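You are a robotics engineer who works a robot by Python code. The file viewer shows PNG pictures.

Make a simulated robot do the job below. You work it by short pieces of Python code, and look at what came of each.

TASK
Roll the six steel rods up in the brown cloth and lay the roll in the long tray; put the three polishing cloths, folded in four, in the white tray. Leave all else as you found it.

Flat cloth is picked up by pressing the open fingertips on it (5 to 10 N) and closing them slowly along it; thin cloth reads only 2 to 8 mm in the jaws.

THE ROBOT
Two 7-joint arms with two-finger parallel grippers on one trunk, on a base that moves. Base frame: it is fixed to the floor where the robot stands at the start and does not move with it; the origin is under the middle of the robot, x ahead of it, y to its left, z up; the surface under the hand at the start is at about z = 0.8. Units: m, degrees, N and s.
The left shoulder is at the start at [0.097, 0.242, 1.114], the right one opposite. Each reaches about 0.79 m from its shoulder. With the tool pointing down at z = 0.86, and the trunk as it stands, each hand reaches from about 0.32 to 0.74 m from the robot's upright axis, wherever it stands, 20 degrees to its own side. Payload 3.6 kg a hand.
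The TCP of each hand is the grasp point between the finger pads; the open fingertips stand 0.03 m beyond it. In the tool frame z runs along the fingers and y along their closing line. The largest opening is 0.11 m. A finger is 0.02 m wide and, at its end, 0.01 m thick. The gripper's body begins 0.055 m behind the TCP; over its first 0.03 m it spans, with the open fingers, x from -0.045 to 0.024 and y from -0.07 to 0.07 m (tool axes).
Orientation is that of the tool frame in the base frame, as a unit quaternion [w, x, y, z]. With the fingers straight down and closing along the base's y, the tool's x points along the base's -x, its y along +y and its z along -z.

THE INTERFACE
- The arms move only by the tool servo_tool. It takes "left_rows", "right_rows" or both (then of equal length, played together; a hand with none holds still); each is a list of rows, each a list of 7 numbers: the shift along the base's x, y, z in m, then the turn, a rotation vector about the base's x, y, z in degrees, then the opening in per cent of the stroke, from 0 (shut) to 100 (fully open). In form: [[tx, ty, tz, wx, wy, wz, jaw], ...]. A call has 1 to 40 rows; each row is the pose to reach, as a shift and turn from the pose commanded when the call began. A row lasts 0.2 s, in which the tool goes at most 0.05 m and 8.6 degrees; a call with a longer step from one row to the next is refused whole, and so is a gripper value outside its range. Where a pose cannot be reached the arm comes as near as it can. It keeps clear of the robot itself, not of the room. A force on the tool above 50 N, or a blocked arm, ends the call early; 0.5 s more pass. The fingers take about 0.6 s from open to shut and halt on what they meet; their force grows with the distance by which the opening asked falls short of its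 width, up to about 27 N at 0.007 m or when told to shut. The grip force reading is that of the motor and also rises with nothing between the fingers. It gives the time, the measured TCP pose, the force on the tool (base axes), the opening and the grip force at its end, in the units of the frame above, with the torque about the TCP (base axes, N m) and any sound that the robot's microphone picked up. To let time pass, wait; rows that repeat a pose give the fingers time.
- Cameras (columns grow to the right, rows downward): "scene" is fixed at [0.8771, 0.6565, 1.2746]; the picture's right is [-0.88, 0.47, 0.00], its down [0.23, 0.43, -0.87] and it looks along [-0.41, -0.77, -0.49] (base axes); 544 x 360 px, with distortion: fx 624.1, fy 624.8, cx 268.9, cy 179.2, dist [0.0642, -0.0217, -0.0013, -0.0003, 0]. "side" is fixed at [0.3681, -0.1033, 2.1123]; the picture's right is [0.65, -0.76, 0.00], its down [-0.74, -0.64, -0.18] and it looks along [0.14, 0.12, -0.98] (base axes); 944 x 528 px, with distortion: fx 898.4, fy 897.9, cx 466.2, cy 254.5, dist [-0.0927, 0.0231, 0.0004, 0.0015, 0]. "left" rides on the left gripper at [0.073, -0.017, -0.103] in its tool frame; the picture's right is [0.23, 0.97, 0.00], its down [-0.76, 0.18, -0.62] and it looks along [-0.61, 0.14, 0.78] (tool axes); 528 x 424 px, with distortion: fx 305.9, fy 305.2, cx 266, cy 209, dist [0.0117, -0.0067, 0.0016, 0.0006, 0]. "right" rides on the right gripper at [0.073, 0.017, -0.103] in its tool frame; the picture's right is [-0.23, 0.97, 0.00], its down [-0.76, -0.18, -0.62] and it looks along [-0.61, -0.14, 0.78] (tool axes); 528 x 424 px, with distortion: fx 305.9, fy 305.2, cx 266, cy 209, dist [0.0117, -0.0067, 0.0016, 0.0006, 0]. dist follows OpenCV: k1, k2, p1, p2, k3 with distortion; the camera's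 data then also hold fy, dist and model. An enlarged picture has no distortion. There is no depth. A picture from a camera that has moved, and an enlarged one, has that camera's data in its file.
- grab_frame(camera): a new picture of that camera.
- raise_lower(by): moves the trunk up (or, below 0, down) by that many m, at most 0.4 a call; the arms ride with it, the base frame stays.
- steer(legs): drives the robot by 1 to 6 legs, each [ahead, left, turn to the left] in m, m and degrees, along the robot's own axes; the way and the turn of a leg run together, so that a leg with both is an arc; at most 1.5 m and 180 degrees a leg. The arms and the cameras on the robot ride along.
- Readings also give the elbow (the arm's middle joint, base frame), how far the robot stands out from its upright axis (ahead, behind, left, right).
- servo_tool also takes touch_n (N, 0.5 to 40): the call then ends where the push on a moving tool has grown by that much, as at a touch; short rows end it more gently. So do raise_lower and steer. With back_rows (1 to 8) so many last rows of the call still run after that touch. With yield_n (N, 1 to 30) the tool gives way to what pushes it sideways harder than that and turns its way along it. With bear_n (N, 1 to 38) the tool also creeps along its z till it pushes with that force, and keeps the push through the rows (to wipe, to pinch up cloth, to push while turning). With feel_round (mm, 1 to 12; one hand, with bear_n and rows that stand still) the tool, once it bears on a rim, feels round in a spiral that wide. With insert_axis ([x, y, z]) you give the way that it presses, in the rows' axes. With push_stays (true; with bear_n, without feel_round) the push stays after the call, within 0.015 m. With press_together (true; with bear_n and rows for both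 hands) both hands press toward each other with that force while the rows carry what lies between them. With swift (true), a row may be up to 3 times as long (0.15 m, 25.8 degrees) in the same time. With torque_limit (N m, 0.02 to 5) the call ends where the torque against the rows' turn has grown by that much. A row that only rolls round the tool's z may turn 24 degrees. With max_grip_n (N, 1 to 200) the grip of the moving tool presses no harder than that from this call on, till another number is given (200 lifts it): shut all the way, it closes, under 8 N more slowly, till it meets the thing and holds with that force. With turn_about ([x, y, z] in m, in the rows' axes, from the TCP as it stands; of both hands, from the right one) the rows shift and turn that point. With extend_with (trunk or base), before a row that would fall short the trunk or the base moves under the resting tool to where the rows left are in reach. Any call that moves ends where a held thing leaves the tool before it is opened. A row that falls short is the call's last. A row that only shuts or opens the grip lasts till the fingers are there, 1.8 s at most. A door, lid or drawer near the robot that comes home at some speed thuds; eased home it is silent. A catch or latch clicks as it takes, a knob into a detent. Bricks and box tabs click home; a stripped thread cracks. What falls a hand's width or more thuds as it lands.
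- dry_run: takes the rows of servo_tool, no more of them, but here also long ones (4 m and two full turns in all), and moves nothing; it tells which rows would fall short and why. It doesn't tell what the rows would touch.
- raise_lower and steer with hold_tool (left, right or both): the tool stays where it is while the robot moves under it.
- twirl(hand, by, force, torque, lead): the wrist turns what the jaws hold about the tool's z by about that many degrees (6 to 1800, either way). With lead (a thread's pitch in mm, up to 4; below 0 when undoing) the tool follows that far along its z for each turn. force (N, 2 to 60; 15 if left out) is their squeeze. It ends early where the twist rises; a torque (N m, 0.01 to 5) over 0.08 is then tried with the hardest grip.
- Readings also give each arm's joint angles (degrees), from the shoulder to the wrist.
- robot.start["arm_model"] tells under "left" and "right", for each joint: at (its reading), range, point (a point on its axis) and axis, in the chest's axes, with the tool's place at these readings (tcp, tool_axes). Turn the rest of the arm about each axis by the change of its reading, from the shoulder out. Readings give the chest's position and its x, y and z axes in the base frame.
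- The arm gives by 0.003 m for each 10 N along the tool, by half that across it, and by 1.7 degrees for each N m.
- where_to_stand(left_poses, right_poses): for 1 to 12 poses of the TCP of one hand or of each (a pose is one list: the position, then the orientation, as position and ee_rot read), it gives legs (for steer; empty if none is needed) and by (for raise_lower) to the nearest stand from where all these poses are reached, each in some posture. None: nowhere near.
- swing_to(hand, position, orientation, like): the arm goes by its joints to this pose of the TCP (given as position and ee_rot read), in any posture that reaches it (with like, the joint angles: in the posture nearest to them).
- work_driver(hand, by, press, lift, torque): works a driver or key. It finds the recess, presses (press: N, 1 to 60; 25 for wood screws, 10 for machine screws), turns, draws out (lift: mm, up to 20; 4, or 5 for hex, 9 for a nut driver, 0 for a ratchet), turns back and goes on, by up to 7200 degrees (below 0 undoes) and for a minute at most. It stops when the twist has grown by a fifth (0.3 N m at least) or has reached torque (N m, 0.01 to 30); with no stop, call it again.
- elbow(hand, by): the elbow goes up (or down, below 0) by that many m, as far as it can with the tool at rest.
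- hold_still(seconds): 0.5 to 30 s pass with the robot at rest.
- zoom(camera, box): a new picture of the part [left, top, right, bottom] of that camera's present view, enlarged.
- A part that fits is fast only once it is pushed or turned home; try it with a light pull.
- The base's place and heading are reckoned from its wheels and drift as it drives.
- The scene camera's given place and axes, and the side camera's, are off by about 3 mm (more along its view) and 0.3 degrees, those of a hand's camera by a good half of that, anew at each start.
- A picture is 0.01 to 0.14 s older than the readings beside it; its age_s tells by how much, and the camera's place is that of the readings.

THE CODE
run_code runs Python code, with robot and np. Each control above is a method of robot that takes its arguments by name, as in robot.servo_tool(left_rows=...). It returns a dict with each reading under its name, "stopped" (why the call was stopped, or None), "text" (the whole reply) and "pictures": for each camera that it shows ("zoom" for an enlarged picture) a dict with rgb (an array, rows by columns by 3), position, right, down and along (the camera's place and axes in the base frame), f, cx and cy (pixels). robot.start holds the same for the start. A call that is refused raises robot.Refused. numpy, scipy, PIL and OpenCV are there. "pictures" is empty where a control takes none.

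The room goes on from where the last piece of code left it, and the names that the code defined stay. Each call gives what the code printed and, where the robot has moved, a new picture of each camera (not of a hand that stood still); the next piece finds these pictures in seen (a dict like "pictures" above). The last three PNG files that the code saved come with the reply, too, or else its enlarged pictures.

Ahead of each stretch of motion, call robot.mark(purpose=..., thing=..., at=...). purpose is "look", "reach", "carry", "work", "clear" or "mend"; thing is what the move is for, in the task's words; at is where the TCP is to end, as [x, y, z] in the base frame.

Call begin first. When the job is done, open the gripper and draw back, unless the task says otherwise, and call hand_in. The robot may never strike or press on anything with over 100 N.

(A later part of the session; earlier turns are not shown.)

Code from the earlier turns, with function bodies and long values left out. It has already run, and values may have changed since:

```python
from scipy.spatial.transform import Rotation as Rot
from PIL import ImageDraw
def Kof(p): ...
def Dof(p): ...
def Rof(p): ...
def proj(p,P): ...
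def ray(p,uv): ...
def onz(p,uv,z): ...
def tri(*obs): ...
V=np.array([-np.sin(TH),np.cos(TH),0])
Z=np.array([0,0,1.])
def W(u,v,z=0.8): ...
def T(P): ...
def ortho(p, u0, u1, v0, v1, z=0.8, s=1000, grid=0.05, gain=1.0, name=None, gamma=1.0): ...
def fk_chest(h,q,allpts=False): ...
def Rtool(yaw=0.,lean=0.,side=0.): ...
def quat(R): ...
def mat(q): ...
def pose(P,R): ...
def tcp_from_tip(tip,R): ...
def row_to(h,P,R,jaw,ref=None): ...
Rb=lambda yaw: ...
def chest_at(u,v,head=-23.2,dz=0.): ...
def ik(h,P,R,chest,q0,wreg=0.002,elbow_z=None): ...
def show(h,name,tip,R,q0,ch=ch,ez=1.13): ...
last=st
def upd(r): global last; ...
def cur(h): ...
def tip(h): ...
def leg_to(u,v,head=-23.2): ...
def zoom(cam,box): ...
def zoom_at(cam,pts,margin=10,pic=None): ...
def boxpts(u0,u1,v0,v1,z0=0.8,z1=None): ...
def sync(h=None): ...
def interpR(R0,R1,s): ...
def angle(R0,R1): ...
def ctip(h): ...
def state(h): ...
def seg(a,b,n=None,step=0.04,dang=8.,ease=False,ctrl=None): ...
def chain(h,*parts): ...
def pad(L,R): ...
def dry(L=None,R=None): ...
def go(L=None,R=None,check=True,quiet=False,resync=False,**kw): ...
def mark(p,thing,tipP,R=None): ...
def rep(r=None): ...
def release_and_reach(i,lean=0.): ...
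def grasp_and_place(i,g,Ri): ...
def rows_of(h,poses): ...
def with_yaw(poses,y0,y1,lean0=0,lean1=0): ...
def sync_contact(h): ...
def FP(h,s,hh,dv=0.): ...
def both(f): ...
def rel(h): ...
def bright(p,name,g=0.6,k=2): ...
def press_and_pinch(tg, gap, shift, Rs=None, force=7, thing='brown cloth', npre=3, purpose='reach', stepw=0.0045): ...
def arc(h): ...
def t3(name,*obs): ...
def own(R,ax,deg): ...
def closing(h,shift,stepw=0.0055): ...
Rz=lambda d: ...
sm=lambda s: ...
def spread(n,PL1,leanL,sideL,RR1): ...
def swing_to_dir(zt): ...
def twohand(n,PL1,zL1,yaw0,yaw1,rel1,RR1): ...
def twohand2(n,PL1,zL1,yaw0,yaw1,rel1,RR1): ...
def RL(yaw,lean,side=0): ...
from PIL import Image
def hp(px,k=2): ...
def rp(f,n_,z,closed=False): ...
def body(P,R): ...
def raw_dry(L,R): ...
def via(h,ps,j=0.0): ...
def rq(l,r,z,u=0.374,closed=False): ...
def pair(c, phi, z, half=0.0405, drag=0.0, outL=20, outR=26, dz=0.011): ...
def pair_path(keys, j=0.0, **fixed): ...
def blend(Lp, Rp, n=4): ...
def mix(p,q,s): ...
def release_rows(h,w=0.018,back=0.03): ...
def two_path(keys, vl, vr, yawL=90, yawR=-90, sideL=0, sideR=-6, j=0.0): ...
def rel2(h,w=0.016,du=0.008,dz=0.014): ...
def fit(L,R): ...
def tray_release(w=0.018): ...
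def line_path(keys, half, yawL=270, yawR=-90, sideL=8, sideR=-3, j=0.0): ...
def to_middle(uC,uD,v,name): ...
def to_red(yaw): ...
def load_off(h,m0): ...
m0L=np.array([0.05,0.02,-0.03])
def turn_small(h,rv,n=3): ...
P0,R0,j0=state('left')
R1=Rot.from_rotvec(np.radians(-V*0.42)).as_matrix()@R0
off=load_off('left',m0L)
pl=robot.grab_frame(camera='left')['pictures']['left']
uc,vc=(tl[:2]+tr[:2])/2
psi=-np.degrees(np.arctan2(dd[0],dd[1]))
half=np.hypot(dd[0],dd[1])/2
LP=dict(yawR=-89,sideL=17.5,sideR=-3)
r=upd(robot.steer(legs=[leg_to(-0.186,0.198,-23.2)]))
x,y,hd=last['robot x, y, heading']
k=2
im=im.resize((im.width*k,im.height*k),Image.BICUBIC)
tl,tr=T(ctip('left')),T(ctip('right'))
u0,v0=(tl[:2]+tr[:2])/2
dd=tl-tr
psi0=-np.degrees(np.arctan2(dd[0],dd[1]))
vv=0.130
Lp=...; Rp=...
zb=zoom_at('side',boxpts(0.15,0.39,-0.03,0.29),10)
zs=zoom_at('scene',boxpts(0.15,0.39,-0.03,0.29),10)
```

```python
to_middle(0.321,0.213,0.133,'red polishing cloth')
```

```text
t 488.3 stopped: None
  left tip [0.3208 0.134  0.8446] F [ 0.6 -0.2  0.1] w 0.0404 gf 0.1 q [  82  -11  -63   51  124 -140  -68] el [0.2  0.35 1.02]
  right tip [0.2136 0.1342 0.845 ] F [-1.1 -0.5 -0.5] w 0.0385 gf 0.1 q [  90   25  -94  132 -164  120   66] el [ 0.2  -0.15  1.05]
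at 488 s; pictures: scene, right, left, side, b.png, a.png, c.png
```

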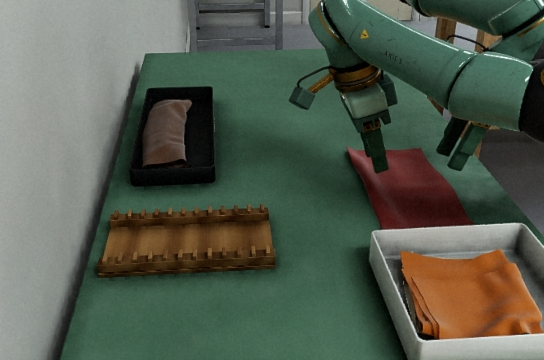

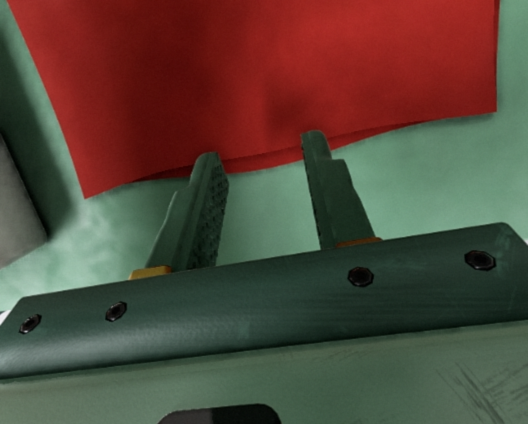

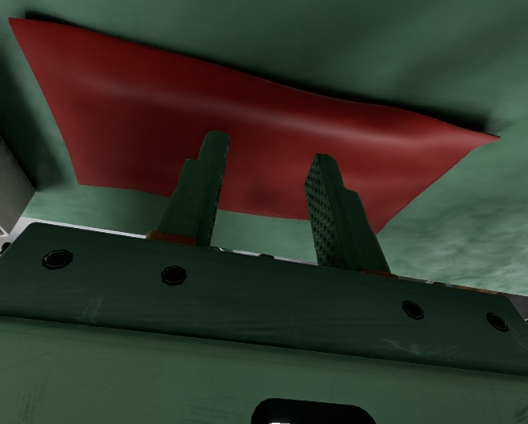

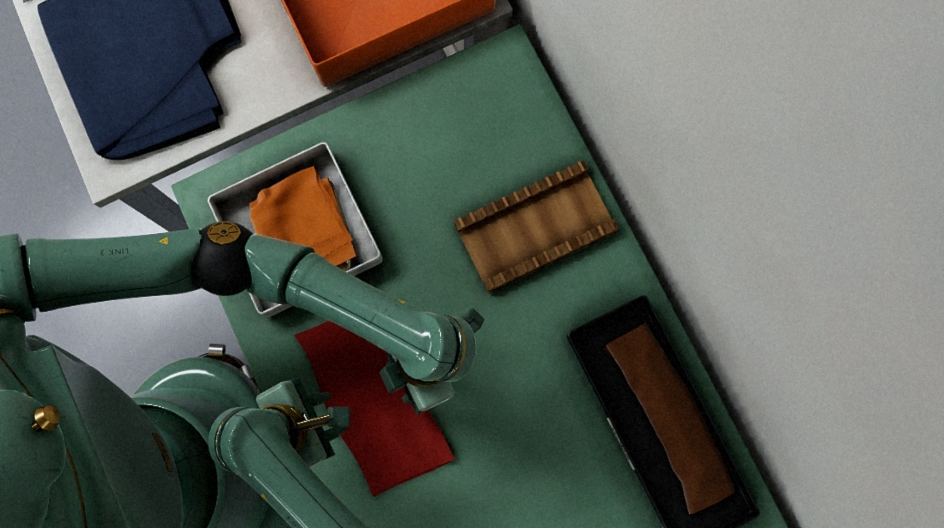

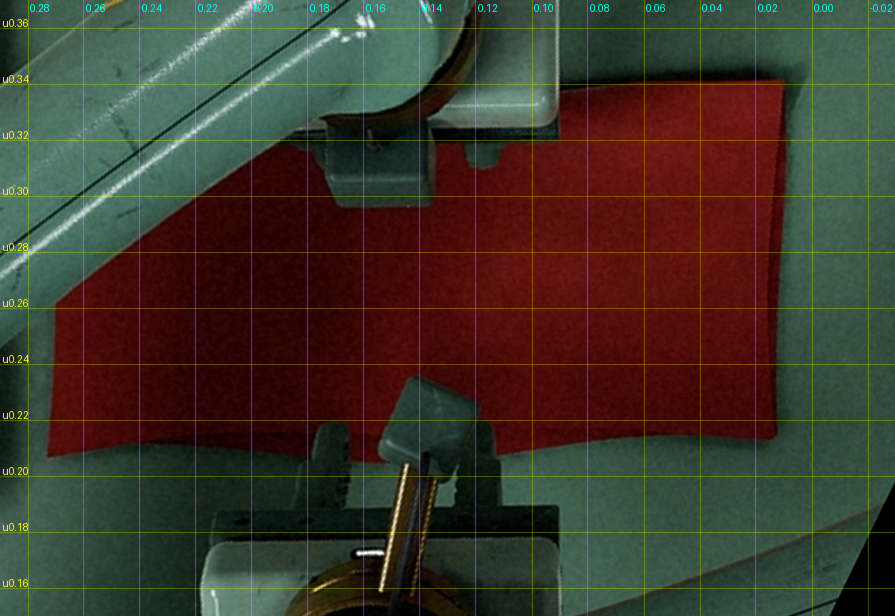

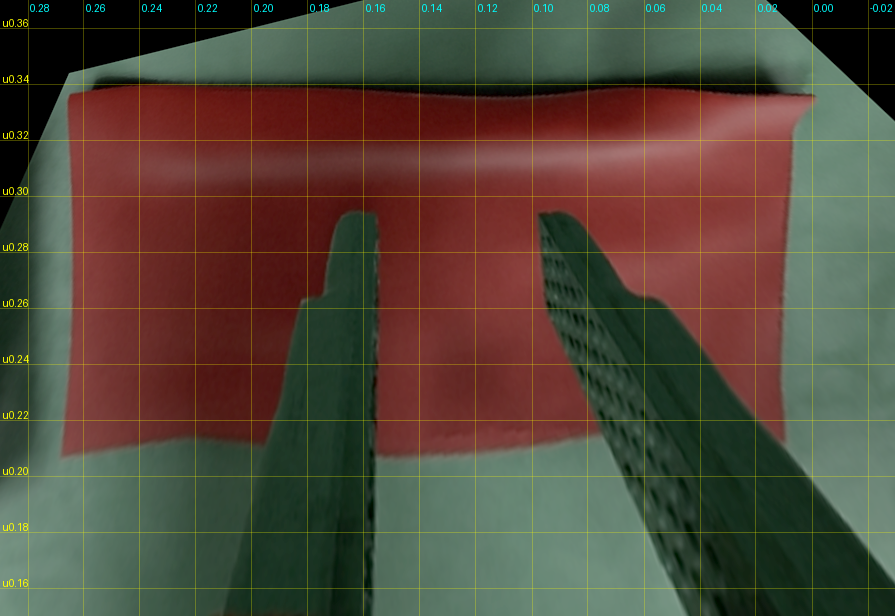

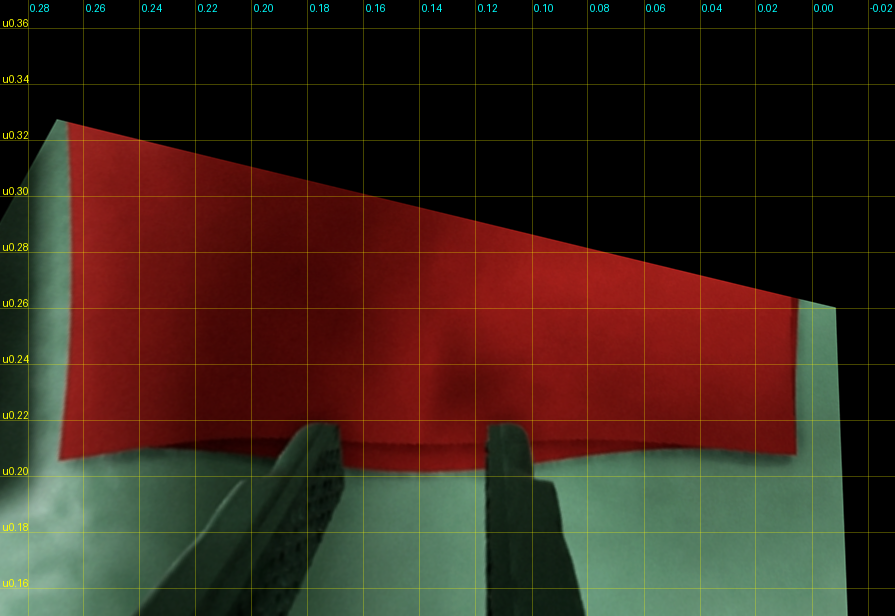

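```python
def level(R,yz):
    y=R[:,1].copy();ax=np.cross(y,Z);ax/=np.linalg.norm(ax)
    return Rot.from_rotvec(ax*(np.arcsin(yz)-np.arcsin(y[2]))).as_matrix()@R
RLn=level(Rtool(180,17,0),-0.007);RRn=level(Rtool(180,-20,0),-0.004);print(RLn[2,1],RRn[2,1])
m0={h:np.array(last[h+'_moment']) for h in ('left','right')}
tg={'left':W(0.3205,0.1365,0.8035),'right':W(0.2157,0.134,0.8045)};Rs={'left':RLn,'right':RRn}
P={h:chain(h,((tg[h]+Z*0.003,Rs[h],0.04),dict(n=3,ease=True))) for h in tg}
mark('reach','red polishing cloth: both ends of its middle line',tg['left'],RLn)
go(P['left'],P['right'],max_grip_n=200,quiet=True)
r=go([state('left')]*5,[state('right')]*5,bear_n=7,check=False)
for h in tg: sync_contact(h);print(h,load_off(h,m0[h]),cur(h)[1][2,1])
print([l for l in r['text'].split('\n') if 'reach' in l])
pl=robot.grab_frame(camera='left')['pictures']['left'];pr=robot.grab_frame(camera='right')['pictures']['right']
ortho(pl,0.28,0.36,0.07,0.20,z=0.803,s=7000,name='a.png',grid=0.01,gamma=0.7)
ortho(pr,0.17,0.25,0.07,0.20,z=0.803,s=7000,name='c.png',grid=0.01,gamma=0.9)
zs=zoom_at('scene',boxpts(0.18,0.26,0.08,0.19),10)
bright(zs,'b.png',0.6,2)
```

```text
-0.007 -0.004
t 490.6 stopped: None
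  left tip [0.3179 0.1365 0.8018] F [0.6 0.6 9.3] w 0.0404 gf 0.0 q [  77  -12  -62   49  114 -135  -74] el [0.19 0.35 1.  ]
  right tip [0.2166 0.1349 0.8049] F [-2.6 -0.6  6.2] w 0.0385 gf 0.1 q [  90   24 -101  129 -164  111   71] el [ 0.2  -0.15  1.05]
left -0.000880996586122431 -0.008460255486524647
right 0.008537157674833137 -0.0010203091536735709
[]
at 491 s; pictures: scene, right, left, side, a.png, c.png, b.png
```

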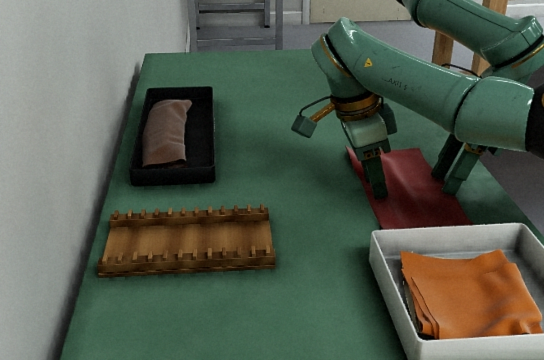

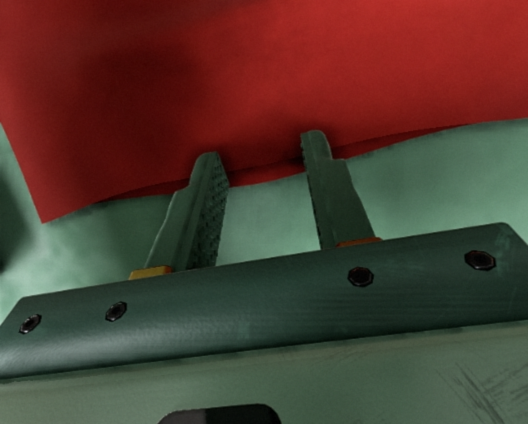

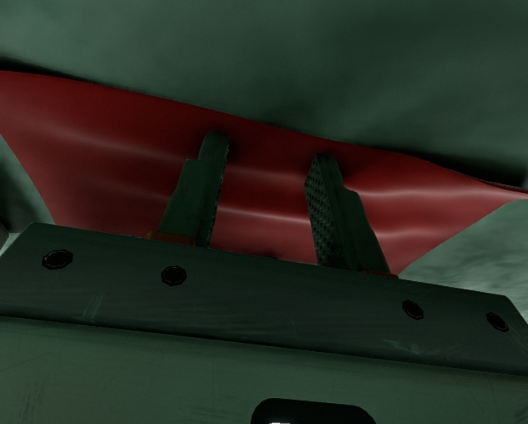

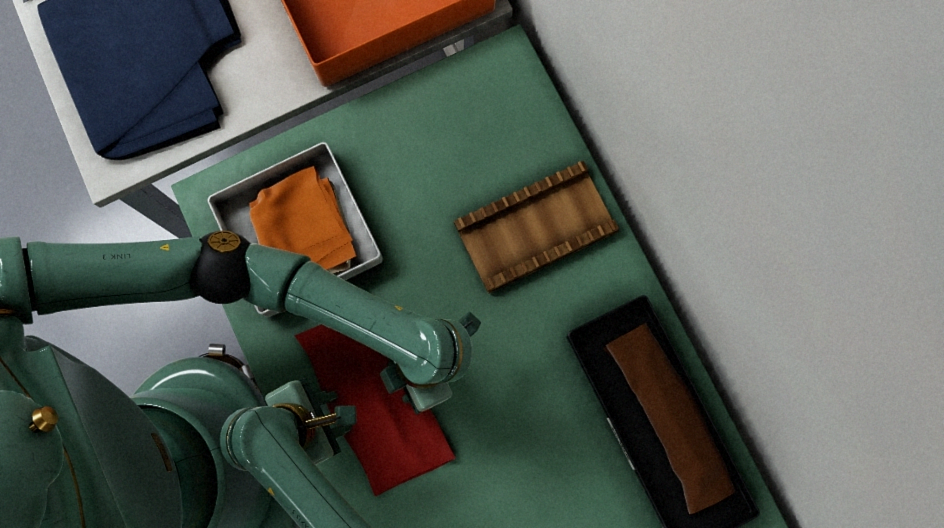

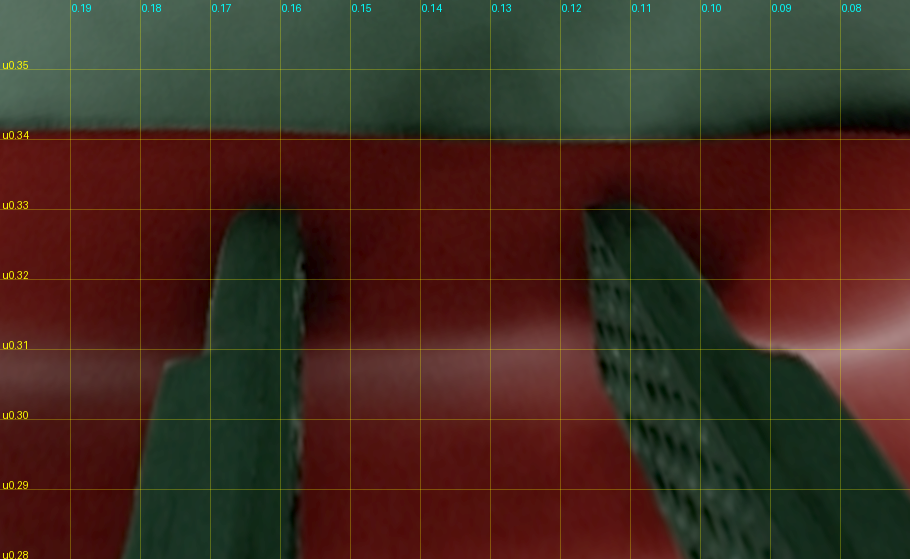

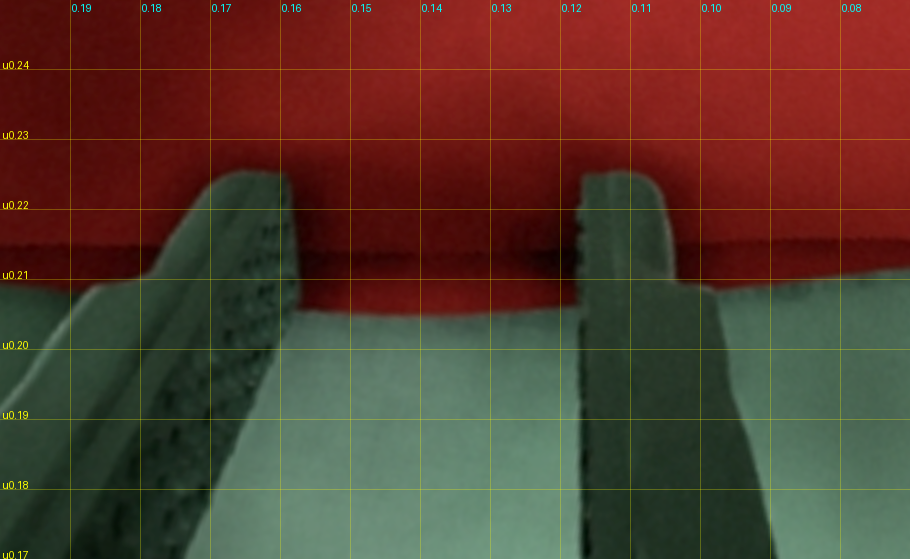

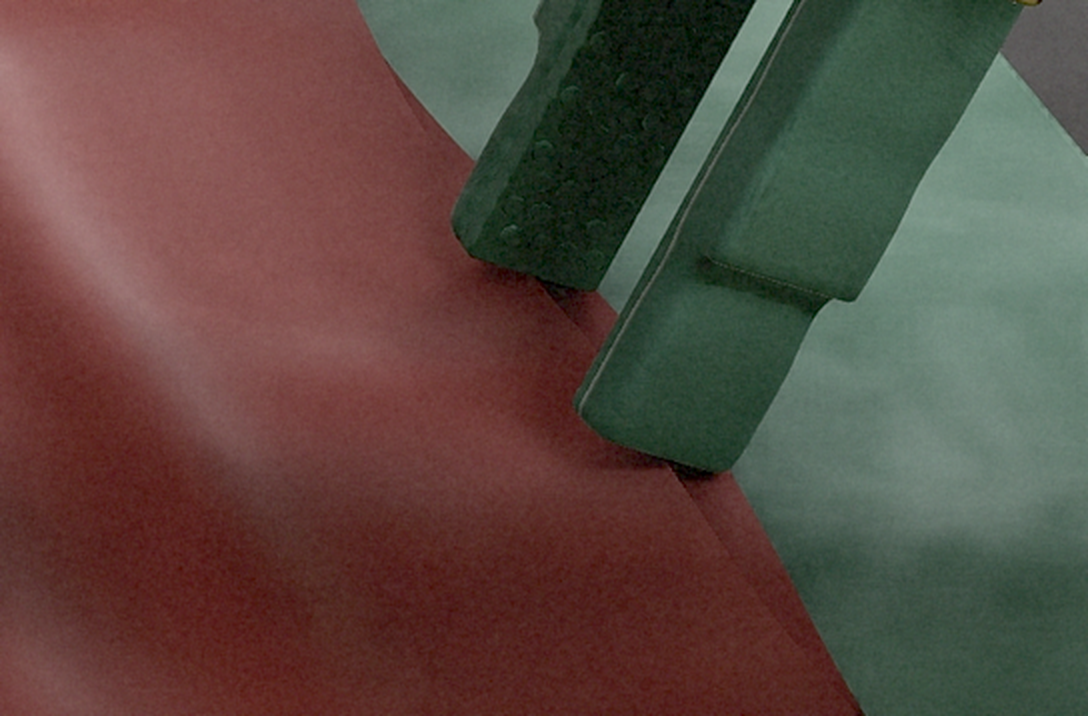

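```python
r=go(closing('left',np.zeros(3),0.0062),closing('right',np.zeros(3),0.0062),bear_n=7,check=False)
for h in tg: sync_contact(h)
print([l for l in r['text'].split('\n') if 'reach' in l])
pl=robot.grab_frame(camera='left')['pictures']['left'];pr=robot.grab_frame(camera='right')['pictures']['right']
ortho(pl,0.15,0.37,-0.03,0.29,z=0.803,s=2800,name='a.png',grid=0.02,gamma=0.7)
ortho(pr,0.15,0.37,-0.03,0.29,z=0.803,s=2800,name='c.png',grid=0.02,gamma=0.9)
zs=zoom_at('scene',boxpts(0.17,0.36,0.04,0.23),10)
bright(zs,'b.png',0.6,2)
```

```text
t 494.1 stopped: None
  left tip [0.3175 0.1365 0.8019] F [-0.9 -0.8  6.4] w 0.003 gf 20.3 q [  77  -12  -62   49  114 -135  -74] el [0.19 0.35 1.  ]
  right tip [0.2175 0.1351 0.8049] F [-1.9 -1.1  8.9] w 0.004 gf 22.1 q [  90   24 -101  129 -164  111   72] el [ 0.2  -0.15  1.05]
[]
at 494 s; pictures: scene, right, left, side, a.png, c.png, b.png
```

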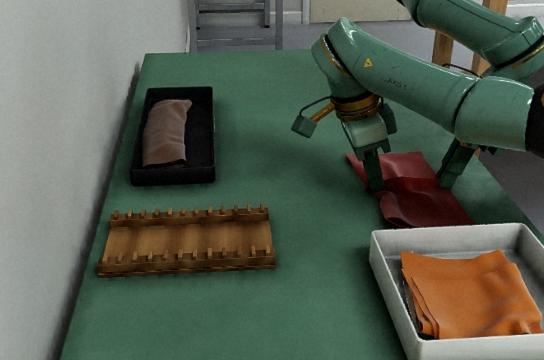

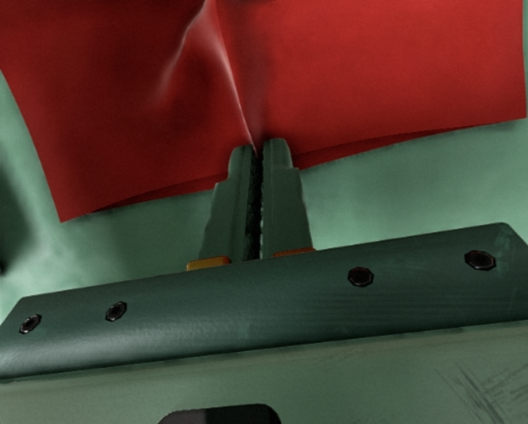

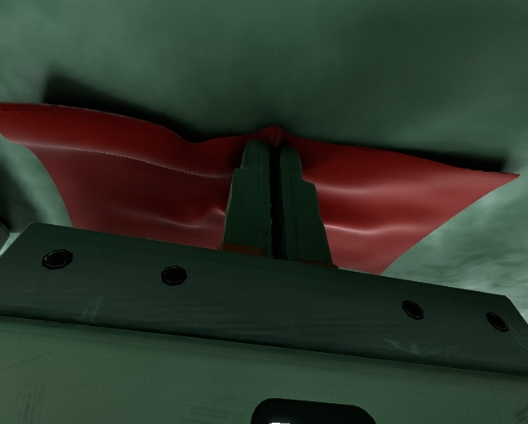

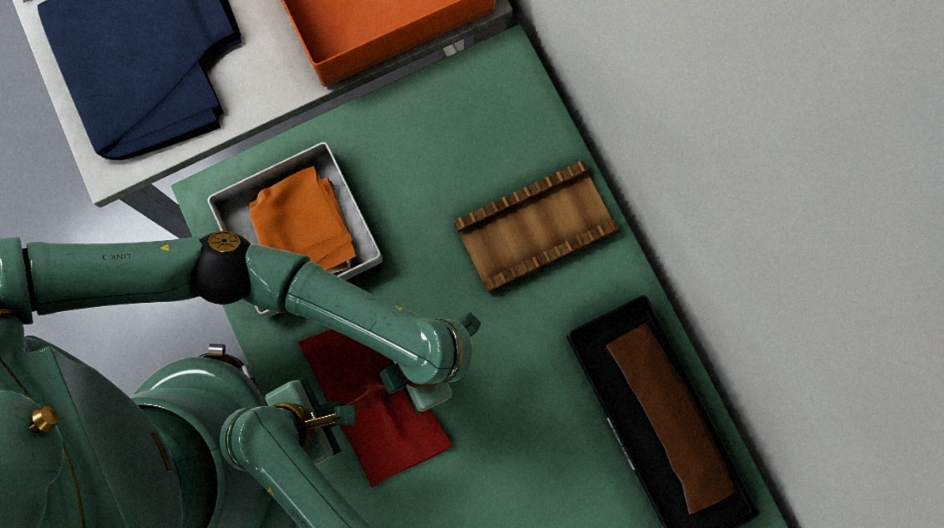

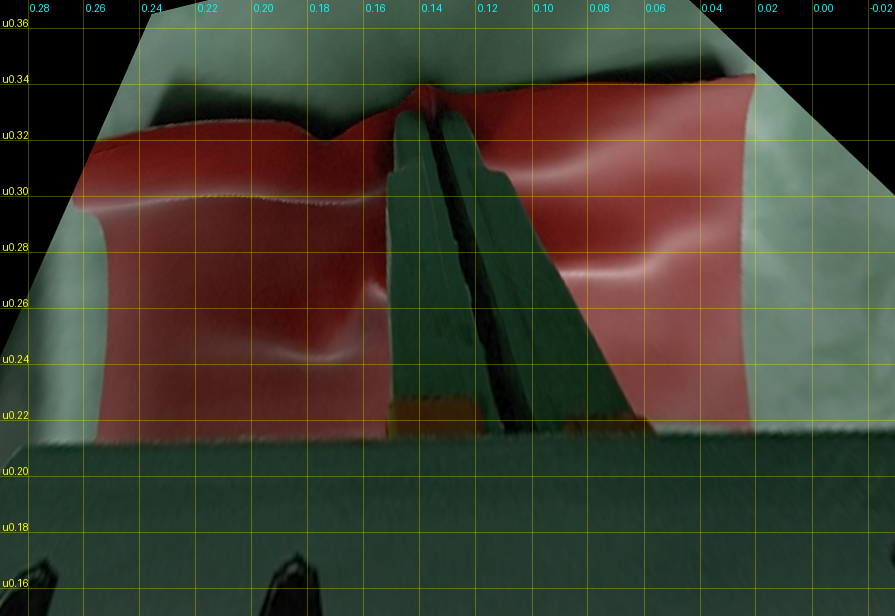

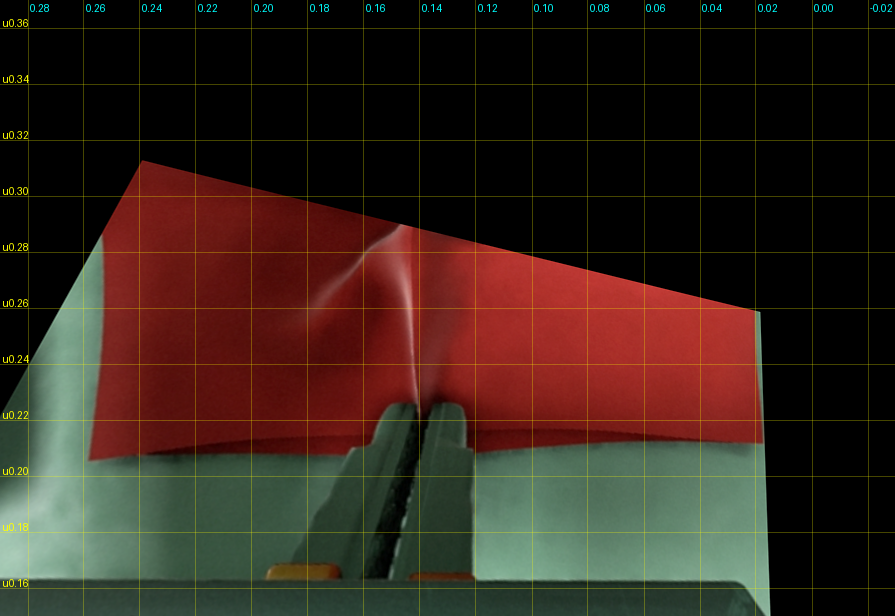

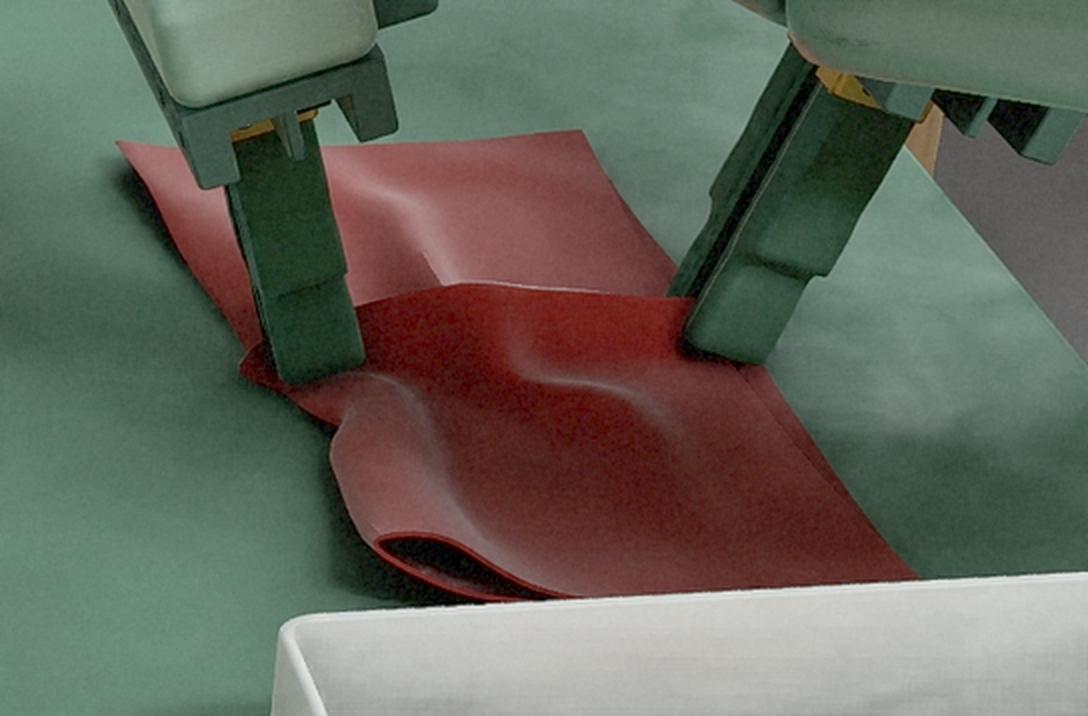

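```python
tl,tr=T(tip('left')),T(tip('right'))
uc,vc=(tl[:2]+tr[:2])/2;phi=np.degrees(np.arctan2(*(tl-tr)[[1,0]]));print(uc,vc,phi,np.linalg.norm(tl-tr))
FX=dict(half=0.052,outL=16,outR=20,dz=-0.001)
L0=chain('left',((W(tl[0],tl[1],0.8055),None,0.0),dict(n=1)));R0=chain('right',((W(tr[0],tr[1],0.807),None,0.0),dict(n=1)))
L1,R1=pair_path([(uc,vc,phi,0.807,0,0),(uc+0.003,vc+0.002,phi+1,0.925,0,5),(0.305,0.18,20,0.968,2,5)],**FX)
Lp,Rp=fit(L0+L1,R0+R1)
mark('work','red polishing cloth: lift by the middle line, second fold',Lp[-1][0],Lp[-1][1])
go(Lp,Rp,max_grip_n=27)
zs=zoom_at('scene',[W(u,v,z) for u in (0.2,0.42) for v in (0.08,0.28) for z in (0.8,1.0)],10)
bright(zs,'c.png',0.7,2)
zl=zoom('left',[170,0,400,190]);bright(zl,'a.png',0.6,1)
zb=zoom_at('side',[W(u,v,z) for u in (0.22,0.42) for v in (0.08,0.25) for z in (0.82,0.97)],10)
ortho(zb,0.2,0.44,0.05,0.29,z=0.87,s=3000,name='b.png',grid=0.02,gamma=0.7)
```

```text
0.26752511665013456 0.1357834568945102 0.7926585344642609 0.10007258584575272
t 496.8 stopped: None
  left tip [0.3539 0.198  0.9661] F [-0.1 -0.3 -0.1] w 0.003 gf 20.5 q [  98    5  -69   62  146 -138  -48] el [0.22 0.44 1.1 ]
  right tip [0.2561 0.1616 0.9677] F [-1.1 -0.2 -0.4] w 0.0039 gf 22.0 q [ 116   24  -91  123 -129  103   48] el [ 0.2  -0.14  1.19]
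at 498 s; pictures: scene, right, left, side, c.png, a.png, b.png
```

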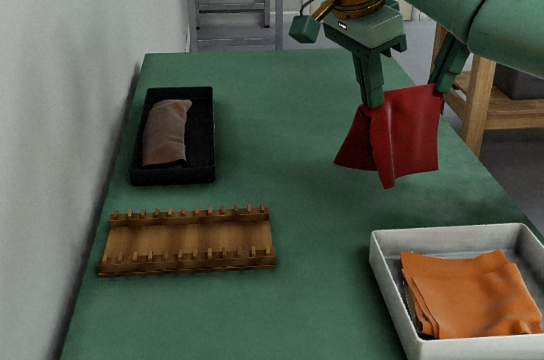

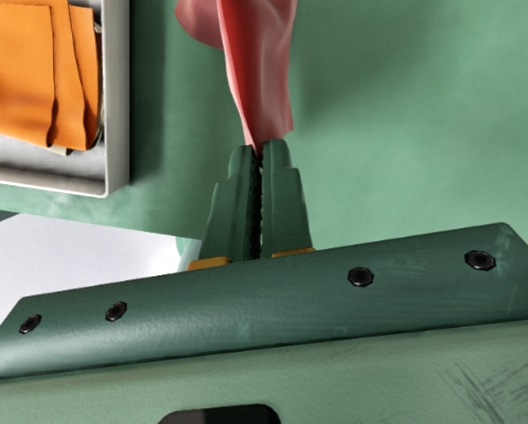

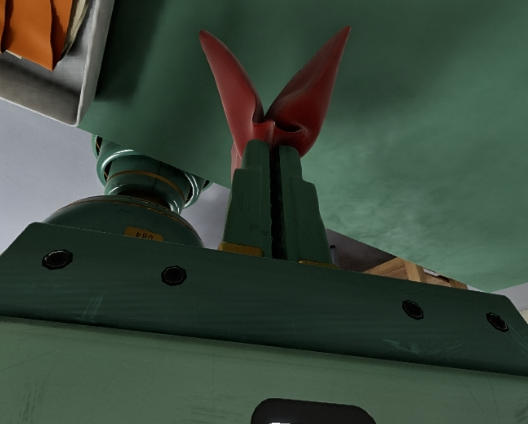

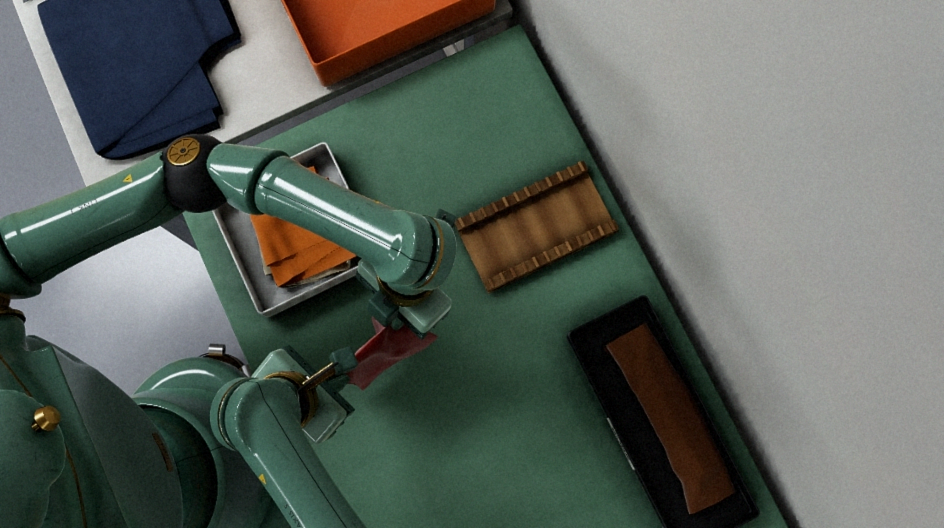

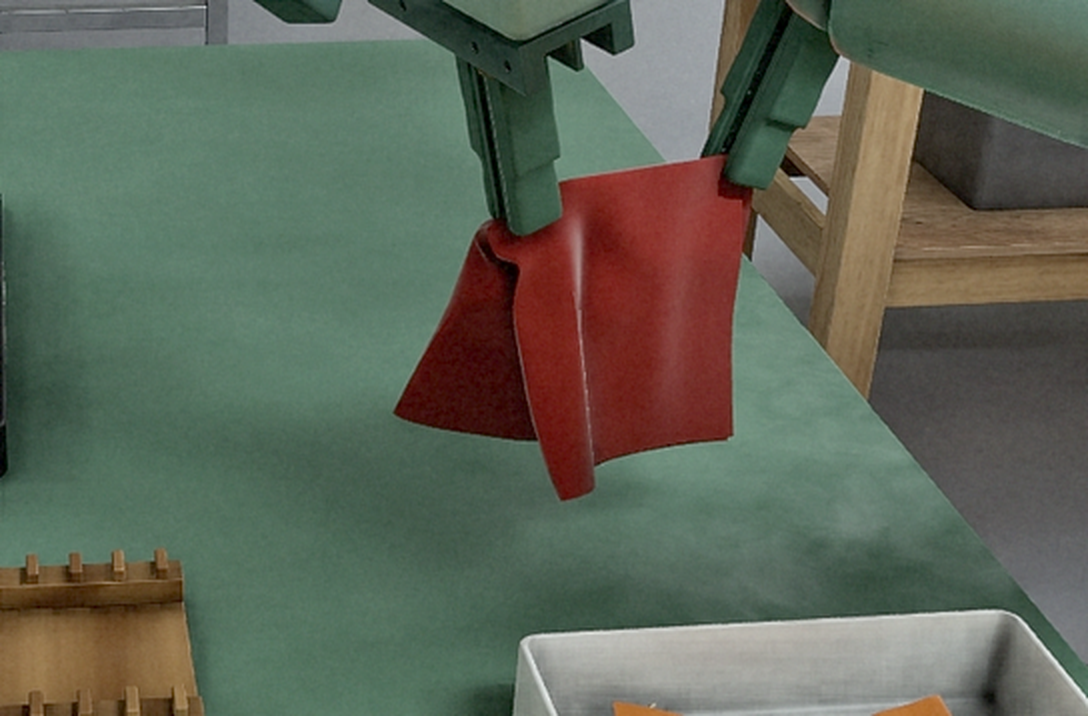

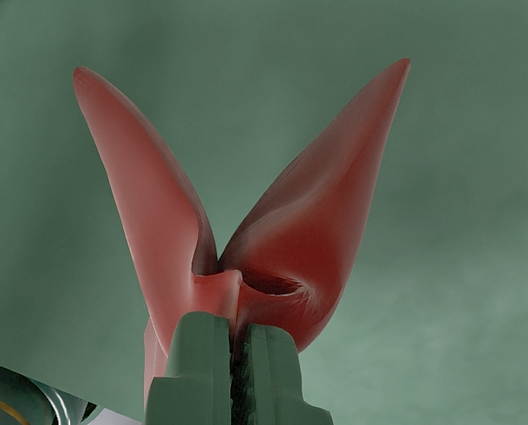

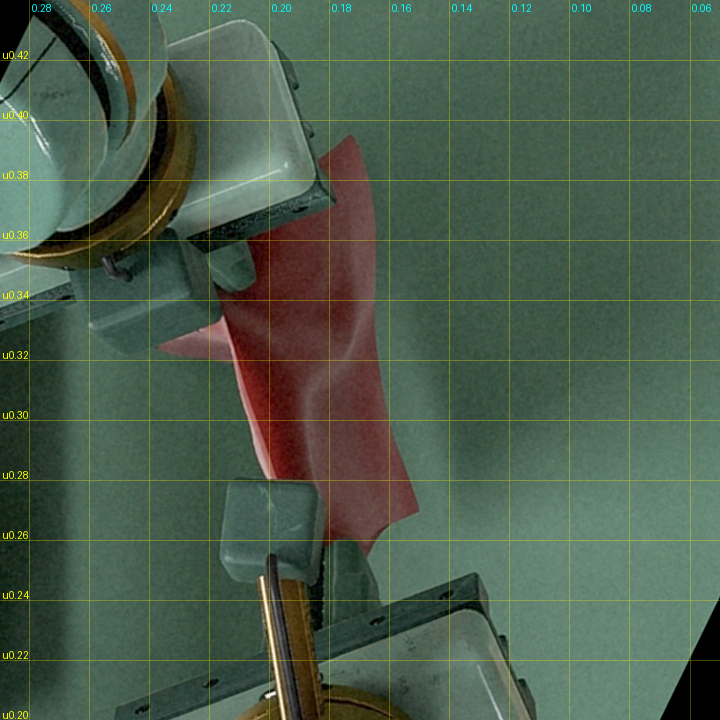

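```python
pr=robot.grab_frame(camera='right')['pictures']['right'];pl=robot.grab_frame(camera='left')['pictures']['left']
ortho(pr,0.16,0.39,0.28,0.51,z=0.84,s=3000,name='a.png',grid=0.02,gamma=1.5)
ortho(pl,0.16,0.39,0.28,0.51,z=0.84,s=3000,name='b.png',grid=0.02,gamma=0.8)
zs=zoom_at('scene',[W(u,v,z) for u in (0.17,0.38) for v in (0.31,0.52) for z in (0.8,0.87)],4)
im=Image.fromarray(zs['rgb']);k=2;im=im.resize((im.width*k,im.height*k),Image.BICUBIC);d=ImageDraw.Draw(im)
for z,c in ((0.815,'red'),(0.825,'yellow'),(0.835,'cyan'),(0.845,'magenta')):
    for (u,v) in ((0.218,0.344),(0.216,0.379),(0.226,0.465)):
        q=proj(zs,np.array([W(u,v,z)]))[0]*k;d.ellipse([q[0]-3,q[1]-3,q[0]+3,q[1]+3],fill=c)
im.save('c.png')
```

```text
at 498 s; pictures: a.png, b.png, c.png
```

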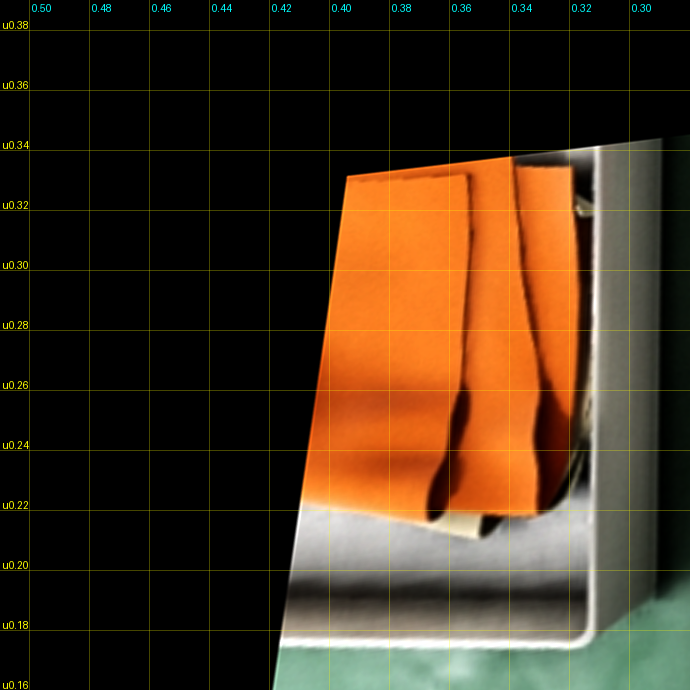

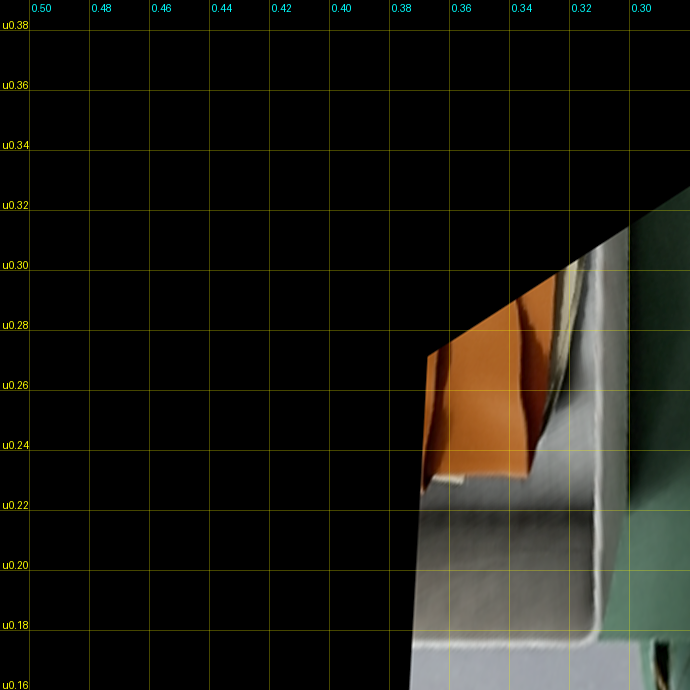

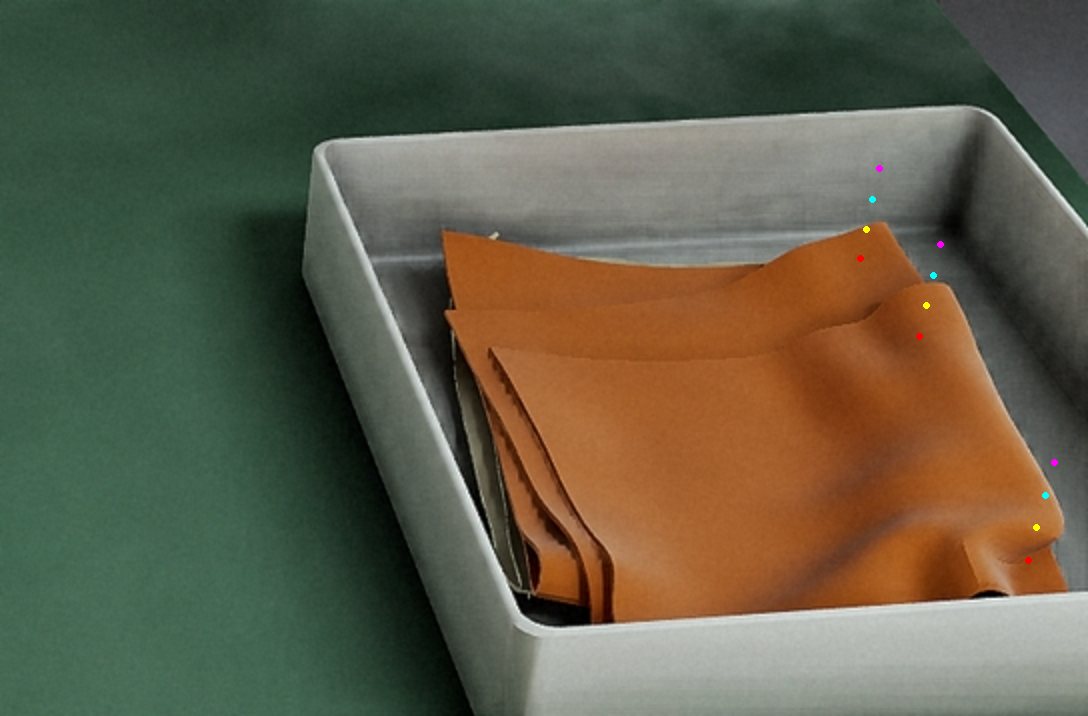

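```python
vv=0.403
keys=[(0.305,0.18,20,0.968,2,0),(0.39,0.31,48,0.975,8,6),(0.437,0.42,66,0.955,14,5),(0.425,0.435,70,0.929,18,2),(0.385,0.419,76,0.917,20,3),(0.335,0.405,87,0.905,22,3)]
Lp,Rp=fit(*pair_path(keys,**FX))
print(len(Lp),dry(Lp,Rp)[:300])
mark('carry','red polishing cloth, folded in four, into the white tray',W(0.228,0.455,0.838),Lp[-1][1])
go(Lp,Rp,max_grip_n=27)
zs=zoom_at('scene',[W(u,v,z) for u in (0.25,0.45) for v in (0.31,0.52) for z in (0.8,0.92)],4)
bright(zs,'a.png',0.7,2)
zb=zoom_at('side',boxpts(0.22,0.45,0.30,0.53),10)
ortho(zb,0.22,0.45,0.30,0.53,z=0.85,s=3800,name='b.png',grid=0.02,gamma=0.7)
zl=zoom('left',[200,0,480,225]);bright(zl,'c.png',0.6,2)
```

```text
19 every row is in reach
t 502.0 stopped: None
  left tip [0.3381 0.4573 0.9031] F [ 0.3 -0.2  0.2] w 0.0022 gf 17.4 q [ 66  64 -49 118 104 -91 -22] el [0.05 0.71 1.04]
  right tip [0.3319 0.3523 0.9049] F [-1.2 -0.5 -0.6] w 0.0037 gf 21.9 q [ 109   -3 -101   88 -128   72  -13] el [ 0.22 -0.    1.15]
at 502 s; pictures: scene, right, left, side, a.png, b.png, c.png
```

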